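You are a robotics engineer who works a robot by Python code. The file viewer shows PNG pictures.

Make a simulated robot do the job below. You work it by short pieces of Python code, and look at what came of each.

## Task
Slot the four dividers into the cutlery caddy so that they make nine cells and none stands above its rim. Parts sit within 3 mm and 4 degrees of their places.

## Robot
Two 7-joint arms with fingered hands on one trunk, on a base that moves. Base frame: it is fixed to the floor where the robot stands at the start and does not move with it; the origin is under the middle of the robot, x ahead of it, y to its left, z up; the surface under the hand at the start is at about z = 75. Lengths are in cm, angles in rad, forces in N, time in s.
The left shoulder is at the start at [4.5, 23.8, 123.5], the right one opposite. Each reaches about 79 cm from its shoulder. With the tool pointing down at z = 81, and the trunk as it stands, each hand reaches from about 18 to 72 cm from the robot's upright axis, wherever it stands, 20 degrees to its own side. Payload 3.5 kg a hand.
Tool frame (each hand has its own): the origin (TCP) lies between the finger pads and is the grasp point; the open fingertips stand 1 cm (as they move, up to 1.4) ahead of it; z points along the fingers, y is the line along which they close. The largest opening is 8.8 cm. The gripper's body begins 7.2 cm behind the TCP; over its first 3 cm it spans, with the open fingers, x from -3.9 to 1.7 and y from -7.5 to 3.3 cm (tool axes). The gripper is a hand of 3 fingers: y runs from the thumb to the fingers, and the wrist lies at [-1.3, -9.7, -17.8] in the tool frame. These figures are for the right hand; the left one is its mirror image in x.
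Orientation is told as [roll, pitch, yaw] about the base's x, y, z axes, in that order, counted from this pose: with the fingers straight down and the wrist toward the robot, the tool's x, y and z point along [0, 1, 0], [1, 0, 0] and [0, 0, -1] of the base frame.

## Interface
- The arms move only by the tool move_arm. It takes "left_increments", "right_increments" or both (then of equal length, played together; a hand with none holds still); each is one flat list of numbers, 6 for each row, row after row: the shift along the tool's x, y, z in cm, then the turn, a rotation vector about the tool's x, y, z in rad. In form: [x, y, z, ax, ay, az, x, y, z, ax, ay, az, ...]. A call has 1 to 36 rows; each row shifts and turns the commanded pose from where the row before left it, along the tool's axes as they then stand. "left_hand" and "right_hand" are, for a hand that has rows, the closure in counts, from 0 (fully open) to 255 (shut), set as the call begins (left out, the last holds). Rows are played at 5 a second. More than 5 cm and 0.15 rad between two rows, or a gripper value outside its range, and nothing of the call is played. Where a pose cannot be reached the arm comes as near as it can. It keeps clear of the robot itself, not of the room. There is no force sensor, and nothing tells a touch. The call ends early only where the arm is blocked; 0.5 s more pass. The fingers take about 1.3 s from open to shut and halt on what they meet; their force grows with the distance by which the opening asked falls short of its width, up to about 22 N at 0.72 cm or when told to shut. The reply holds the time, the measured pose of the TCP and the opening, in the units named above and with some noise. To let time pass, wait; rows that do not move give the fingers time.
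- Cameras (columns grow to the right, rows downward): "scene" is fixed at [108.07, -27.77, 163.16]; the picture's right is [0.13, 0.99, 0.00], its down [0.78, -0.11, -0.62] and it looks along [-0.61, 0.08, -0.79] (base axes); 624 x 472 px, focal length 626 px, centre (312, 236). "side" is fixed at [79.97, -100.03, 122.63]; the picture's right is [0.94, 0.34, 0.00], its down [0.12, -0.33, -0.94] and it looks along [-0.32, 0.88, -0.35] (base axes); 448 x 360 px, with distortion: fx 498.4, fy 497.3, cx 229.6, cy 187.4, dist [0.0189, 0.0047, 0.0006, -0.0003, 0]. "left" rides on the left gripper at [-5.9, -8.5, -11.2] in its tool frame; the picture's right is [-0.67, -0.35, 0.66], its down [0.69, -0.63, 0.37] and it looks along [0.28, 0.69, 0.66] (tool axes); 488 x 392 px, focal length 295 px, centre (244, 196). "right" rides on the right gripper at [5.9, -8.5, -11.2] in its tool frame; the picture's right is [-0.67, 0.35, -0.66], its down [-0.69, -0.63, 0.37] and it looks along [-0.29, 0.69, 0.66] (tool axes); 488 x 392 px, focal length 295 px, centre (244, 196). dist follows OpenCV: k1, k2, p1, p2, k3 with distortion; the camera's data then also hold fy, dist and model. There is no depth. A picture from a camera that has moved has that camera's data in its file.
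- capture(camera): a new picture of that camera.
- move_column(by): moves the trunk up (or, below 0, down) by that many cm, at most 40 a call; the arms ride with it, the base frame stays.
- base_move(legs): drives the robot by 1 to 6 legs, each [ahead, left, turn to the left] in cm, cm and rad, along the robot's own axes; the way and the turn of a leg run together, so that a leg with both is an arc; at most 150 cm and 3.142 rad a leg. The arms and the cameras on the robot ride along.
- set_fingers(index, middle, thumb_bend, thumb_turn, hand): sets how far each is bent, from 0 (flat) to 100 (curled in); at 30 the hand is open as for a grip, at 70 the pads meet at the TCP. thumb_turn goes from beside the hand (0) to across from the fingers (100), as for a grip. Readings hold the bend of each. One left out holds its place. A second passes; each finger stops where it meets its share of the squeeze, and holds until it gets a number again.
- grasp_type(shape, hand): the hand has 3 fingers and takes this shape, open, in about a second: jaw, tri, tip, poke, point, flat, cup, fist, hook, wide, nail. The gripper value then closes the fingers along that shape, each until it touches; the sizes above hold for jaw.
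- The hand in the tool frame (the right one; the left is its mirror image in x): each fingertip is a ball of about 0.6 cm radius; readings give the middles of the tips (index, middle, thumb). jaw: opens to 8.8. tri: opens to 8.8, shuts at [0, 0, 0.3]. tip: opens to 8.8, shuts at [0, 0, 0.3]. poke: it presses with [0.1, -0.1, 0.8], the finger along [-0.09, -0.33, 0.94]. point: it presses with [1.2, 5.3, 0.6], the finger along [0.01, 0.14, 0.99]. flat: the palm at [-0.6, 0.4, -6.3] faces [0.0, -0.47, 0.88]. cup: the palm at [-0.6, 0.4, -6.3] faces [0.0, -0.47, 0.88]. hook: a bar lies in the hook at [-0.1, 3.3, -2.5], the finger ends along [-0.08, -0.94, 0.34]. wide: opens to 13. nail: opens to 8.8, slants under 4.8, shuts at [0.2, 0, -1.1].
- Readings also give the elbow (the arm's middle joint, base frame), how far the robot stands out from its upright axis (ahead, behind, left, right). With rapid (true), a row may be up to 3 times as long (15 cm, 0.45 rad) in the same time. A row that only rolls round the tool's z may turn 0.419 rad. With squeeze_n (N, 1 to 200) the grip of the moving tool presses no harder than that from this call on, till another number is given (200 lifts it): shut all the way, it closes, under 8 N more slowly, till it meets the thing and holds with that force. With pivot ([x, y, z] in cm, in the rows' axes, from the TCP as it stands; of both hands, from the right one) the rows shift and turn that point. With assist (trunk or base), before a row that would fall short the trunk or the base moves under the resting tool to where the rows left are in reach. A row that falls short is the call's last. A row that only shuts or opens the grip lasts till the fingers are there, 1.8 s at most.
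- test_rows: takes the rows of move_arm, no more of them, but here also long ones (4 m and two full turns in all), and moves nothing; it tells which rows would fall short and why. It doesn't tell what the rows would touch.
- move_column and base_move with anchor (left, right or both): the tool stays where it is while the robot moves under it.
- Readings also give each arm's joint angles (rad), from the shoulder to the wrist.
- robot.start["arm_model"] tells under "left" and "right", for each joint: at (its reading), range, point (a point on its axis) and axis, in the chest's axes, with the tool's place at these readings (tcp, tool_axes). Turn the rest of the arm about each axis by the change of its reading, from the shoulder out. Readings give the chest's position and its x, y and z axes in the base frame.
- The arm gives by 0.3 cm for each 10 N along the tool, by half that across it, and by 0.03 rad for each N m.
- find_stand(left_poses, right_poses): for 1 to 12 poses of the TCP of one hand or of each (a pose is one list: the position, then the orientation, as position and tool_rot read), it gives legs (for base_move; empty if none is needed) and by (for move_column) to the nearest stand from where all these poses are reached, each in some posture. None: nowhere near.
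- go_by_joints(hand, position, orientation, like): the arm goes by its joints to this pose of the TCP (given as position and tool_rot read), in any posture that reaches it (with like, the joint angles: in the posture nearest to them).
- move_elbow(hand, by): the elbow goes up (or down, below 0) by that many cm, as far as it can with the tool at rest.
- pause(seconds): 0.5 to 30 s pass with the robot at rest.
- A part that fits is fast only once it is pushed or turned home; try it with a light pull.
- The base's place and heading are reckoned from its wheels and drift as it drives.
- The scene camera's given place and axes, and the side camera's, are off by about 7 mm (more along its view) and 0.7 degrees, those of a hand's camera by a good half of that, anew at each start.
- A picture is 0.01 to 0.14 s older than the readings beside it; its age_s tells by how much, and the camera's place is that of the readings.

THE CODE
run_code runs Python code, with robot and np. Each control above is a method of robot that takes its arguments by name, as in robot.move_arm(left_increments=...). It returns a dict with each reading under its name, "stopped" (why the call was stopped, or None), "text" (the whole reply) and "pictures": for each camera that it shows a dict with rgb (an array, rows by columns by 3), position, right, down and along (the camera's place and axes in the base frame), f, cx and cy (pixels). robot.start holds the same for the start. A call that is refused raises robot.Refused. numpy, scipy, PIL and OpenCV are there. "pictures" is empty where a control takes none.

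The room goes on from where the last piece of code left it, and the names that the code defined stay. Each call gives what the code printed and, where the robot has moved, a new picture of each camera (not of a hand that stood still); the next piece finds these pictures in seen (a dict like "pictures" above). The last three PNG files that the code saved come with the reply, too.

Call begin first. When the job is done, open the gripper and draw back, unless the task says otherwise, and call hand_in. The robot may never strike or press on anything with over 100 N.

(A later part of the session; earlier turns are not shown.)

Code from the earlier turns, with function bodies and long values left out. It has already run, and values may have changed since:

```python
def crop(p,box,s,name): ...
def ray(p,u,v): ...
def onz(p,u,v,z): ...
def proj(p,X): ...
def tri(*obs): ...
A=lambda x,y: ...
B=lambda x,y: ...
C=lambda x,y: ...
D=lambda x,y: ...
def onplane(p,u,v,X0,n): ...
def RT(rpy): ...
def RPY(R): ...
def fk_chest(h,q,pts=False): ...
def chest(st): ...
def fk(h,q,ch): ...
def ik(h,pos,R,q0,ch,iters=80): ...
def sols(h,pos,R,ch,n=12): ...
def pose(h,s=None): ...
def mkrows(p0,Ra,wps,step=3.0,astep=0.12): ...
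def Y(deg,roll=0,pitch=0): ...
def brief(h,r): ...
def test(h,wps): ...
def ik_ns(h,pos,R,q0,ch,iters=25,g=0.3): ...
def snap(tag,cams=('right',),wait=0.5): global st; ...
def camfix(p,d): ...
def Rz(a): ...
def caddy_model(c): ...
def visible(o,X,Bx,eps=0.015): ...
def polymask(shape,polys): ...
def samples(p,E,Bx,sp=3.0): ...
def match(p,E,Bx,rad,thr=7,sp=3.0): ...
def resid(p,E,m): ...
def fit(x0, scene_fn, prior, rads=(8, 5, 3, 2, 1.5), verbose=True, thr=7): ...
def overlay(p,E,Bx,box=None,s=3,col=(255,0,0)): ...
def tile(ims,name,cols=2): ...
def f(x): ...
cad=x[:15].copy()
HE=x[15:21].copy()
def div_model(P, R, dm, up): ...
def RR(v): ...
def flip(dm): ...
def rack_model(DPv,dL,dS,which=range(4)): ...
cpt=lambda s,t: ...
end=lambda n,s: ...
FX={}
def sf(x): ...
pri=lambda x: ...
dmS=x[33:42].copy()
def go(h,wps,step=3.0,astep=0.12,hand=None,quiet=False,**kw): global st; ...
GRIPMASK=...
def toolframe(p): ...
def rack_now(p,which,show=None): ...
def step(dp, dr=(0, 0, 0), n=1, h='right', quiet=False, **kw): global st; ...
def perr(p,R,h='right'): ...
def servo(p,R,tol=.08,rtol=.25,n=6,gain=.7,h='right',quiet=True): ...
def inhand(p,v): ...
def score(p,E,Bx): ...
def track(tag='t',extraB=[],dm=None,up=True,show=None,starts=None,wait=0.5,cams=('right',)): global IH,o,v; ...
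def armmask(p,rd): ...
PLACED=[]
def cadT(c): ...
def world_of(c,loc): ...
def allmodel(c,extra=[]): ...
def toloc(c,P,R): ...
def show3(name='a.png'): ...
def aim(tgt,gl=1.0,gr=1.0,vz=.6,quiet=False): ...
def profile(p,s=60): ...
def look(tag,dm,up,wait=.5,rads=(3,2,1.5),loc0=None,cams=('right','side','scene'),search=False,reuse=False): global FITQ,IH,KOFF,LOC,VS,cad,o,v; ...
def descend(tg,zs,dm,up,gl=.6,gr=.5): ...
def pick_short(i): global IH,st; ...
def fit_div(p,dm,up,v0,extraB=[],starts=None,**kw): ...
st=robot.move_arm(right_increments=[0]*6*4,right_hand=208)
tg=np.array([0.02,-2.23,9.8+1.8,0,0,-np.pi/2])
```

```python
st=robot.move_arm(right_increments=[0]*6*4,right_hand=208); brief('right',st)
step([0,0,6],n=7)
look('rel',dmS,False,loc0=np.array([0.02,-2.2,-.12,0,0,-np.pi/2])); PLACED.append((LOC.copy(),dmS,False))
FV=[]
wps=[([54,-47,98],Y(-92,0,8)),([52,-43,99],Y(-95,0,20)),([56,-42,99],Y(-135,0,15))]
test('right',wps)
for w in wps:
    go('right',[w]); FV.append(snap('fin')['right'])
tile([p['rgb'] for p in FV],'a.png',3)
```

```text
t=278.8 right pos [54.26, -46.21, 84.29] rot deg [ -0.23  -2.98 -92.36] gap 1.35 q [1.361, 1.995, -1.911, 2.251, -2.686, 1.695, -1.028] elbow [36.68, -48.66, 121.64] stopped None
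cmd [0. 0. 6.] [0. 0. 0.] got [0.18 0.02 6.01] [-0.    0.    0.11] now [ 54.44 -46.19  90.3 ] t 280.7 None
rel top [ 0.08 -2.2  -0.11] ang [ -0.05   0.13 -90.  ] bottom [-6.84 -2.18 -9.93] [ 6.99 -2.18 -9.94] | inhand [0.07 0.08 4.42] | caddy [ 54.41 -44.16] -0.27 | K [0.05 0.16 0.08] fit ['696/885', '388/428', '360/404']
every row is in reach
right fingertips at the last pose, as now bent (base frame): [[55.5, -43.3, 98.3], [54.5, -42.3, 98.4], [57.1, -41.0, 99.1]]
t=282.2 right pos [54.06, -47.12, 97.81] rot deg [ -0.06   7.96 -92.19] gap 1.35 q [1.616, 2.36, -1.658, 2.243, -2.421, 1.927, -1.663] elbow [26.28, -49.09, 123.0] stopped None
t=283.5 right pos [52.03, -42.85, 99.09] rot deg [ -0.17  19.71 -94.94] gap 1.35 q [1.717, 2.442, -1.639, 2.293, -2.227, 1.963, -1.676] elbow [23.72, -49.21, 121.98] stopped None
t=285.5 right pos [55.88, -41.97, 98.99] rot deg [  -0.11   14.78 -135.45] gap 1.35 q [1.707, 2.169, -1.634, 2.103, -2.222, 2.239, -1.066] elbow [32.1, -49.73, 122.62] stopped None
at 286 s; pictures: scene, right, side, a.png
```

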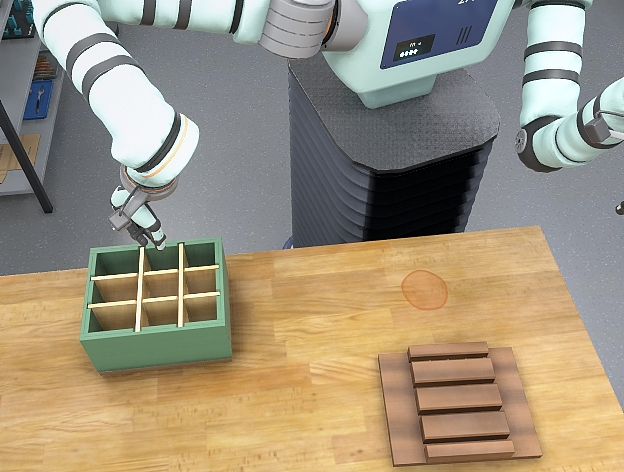

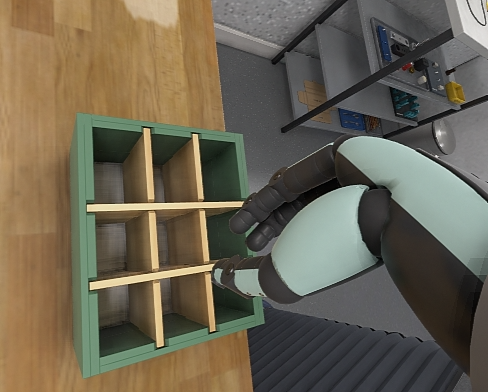

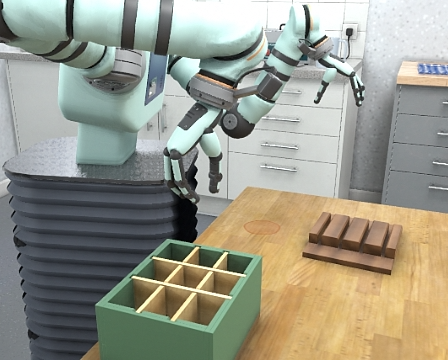

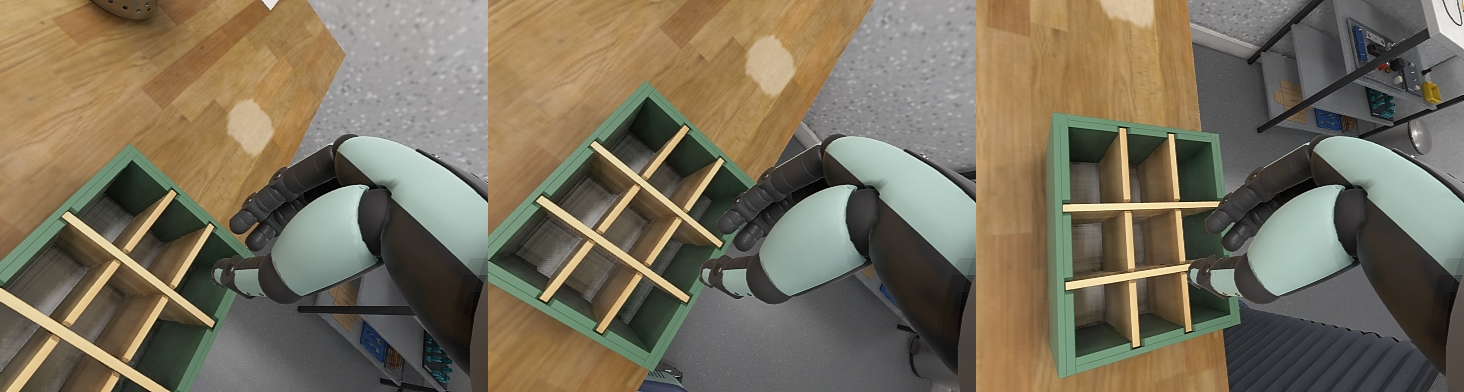

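```python
wps=[([58,-38,108],Y(-100)),([64,-24,110],Y(-60))]
test('right',wps)
go('right',wps,hand=0)
of=snap('end',('side','scene'),wait=2)
fxs=[]
for k in('side','scene'):
    q=camfix(of[k],FX[k]); q['mask']=armmask(q,of[k]['rd']); fxs.append(q)
hv=[]
for p in FV:
    q=camfix(p,HE); q['mask']=GRIPMASK; hv.append(q)
def model4(x):
    c=cad.copy(); c[[0,1,3]]+=x[24:27]; E,Bx=caddy_model(c); Es=[E]; Bx=list(Bx)
    for i,(loc,dm,up) in enumerate(PLACED):
        e,b=div_model(*world_of(c,x[6*i:6*i+6]),dm,up); Es.append(e); Bx+=b
    return np.concatenate(Es),Bx
x0=np.r_[np.concatenate([p[0] for p in PLACED]),np.zeros(3),np.zeros(18)]
E,Bx=model4(x0)
for i,q in enumerate(hv):
    Rp=np.stack([q['right'],q['down'],q['along']],1); best=None
    for K in [(0,.2,0),(.3,.2,0),(.3,.4,0),(-.2,0,0),(0,.5,0),(.5,.2,0)]:
        d0=np.r_[Rp.T@np.array(K),0,0,0]; d=fit(d0,lambda d:[(camfix(q,d),E,Bx)],lambda d:(d-d0)/np.array([.3]*3+[.01]*3),rads=(4,2,1.5),verbose=False); s=score(camfix(q,d),E,Bx)[0]
        if best is None or s>best[0]: best=(s,d)
    x0[27+6*i:33+6*i]=best[1]
def sf(x):
    E,Bx=model4(x); return [(camfix(q,x[27+6*i:33+6*i]),E,Bx) for i,q in enumerate(hv)]+[(q,E,Bx) for q in fxs]
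x=fit(x0,sf,lambda x:(x-x0)/np.r_[np.tile([.5,.5,.5,.05,.05,.05],4),.5,.5,.05,np.tile([.3]*3+[.01]*3,3)],rads=(2,1.5,1.5))
for i,(loc,dm,up) in enumerate(PLACED):
    l=x[6*i:6*i+6]; print(i,'top centre',l[:3],'angles',np.degrees(l[3:]),'end heights',[round((l[:3]+RR(l[3:])@np.array([0,s*dm[0]/2,0]))[2],2) for s in(-1,1)])
print('grooves',cad[9:13],'caddy',cad[:2]+x[24:26])
vs=sf(x); tile([overlay(*vs[2],(50,100,290,392),2.4),overlay(*vs[3],(90,225,280,360),4.2)],'a.png')
```

```text
every row is in reach
right fingertips at the last pose, as now bent (base frame): [[65.2, -25.0, 109.6], [64.0, -25.7, 109.7], [63.3, -22.8, 109.7]]
t=289.0 right pos [64.19, -24.11, 109.71] rot deg [  0.06  -0.34 -60.1 ] gap 8.79 q [-0.3, 2.321, 0.738, 2.054, -2.187, 2.115, -1.758] elbow [41.44, -39.72, 131.71] stopped None
fin/right:909,0.10 fin/right:930,0.12 fin/right:893,0.11 end/side:496,0.10 end/scene:535,0.11
0 top centre [-2.36 -0.   -0.13] angles [ 0.05 -0.22  0.02] end heights [np.float64(-0.14), np.float64(-0.12)]
1 top centre [ 2.49 -0.01 -0.13] angles [0.02 0.09 0.02] end heights [np.float64(-0.13), np.float64(-0.13)]
2 top centre [ 0.06  3.81 -0.12] angles [ -0.06   0.11 -89.96] end heights [np.float64(-0.11), np.float64(-0.13)]
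3 top centre [ 0.09 -2.19 -0.11] angles [ -0.09   0.05 -89.96] end heights [np.float64(-0.1), np.float64(-0.13)]
grooves [-2.4   2.42 -2.21  3.82] caddy [ 54.41 -44.16]
at 291 s; pictures: scene, right, side, a.png
```

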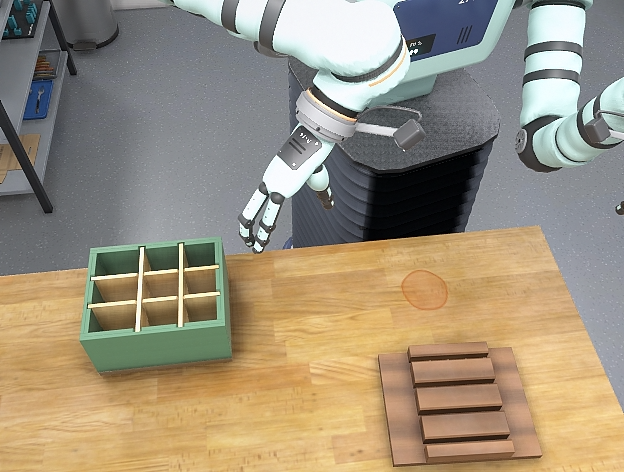

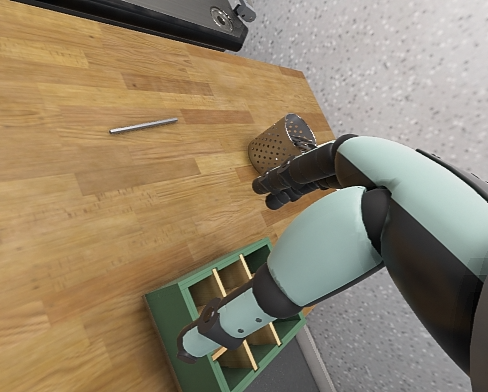

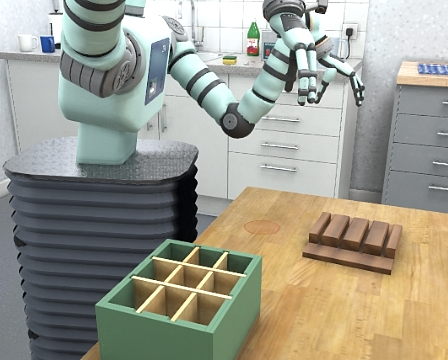

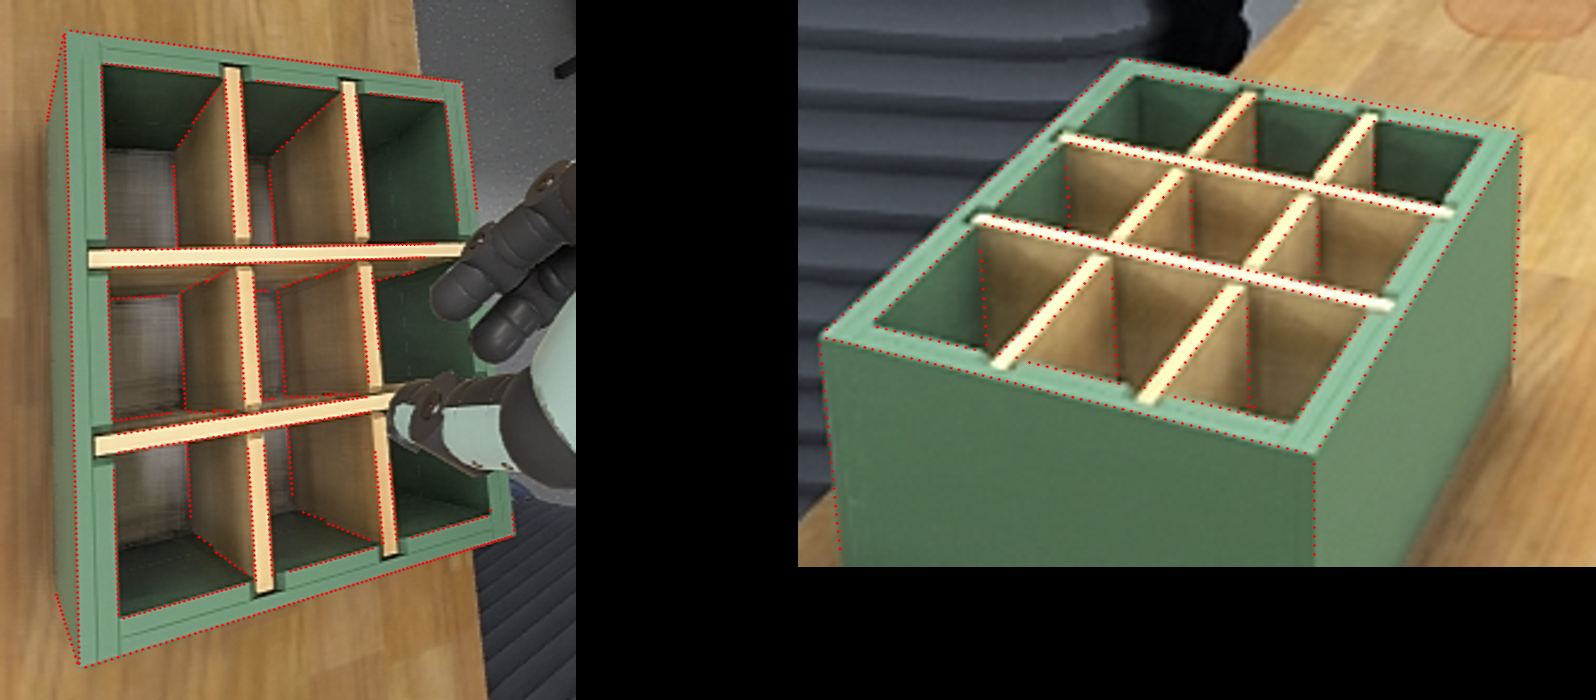

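Request:
hand_in()

```text
Handed in.
```

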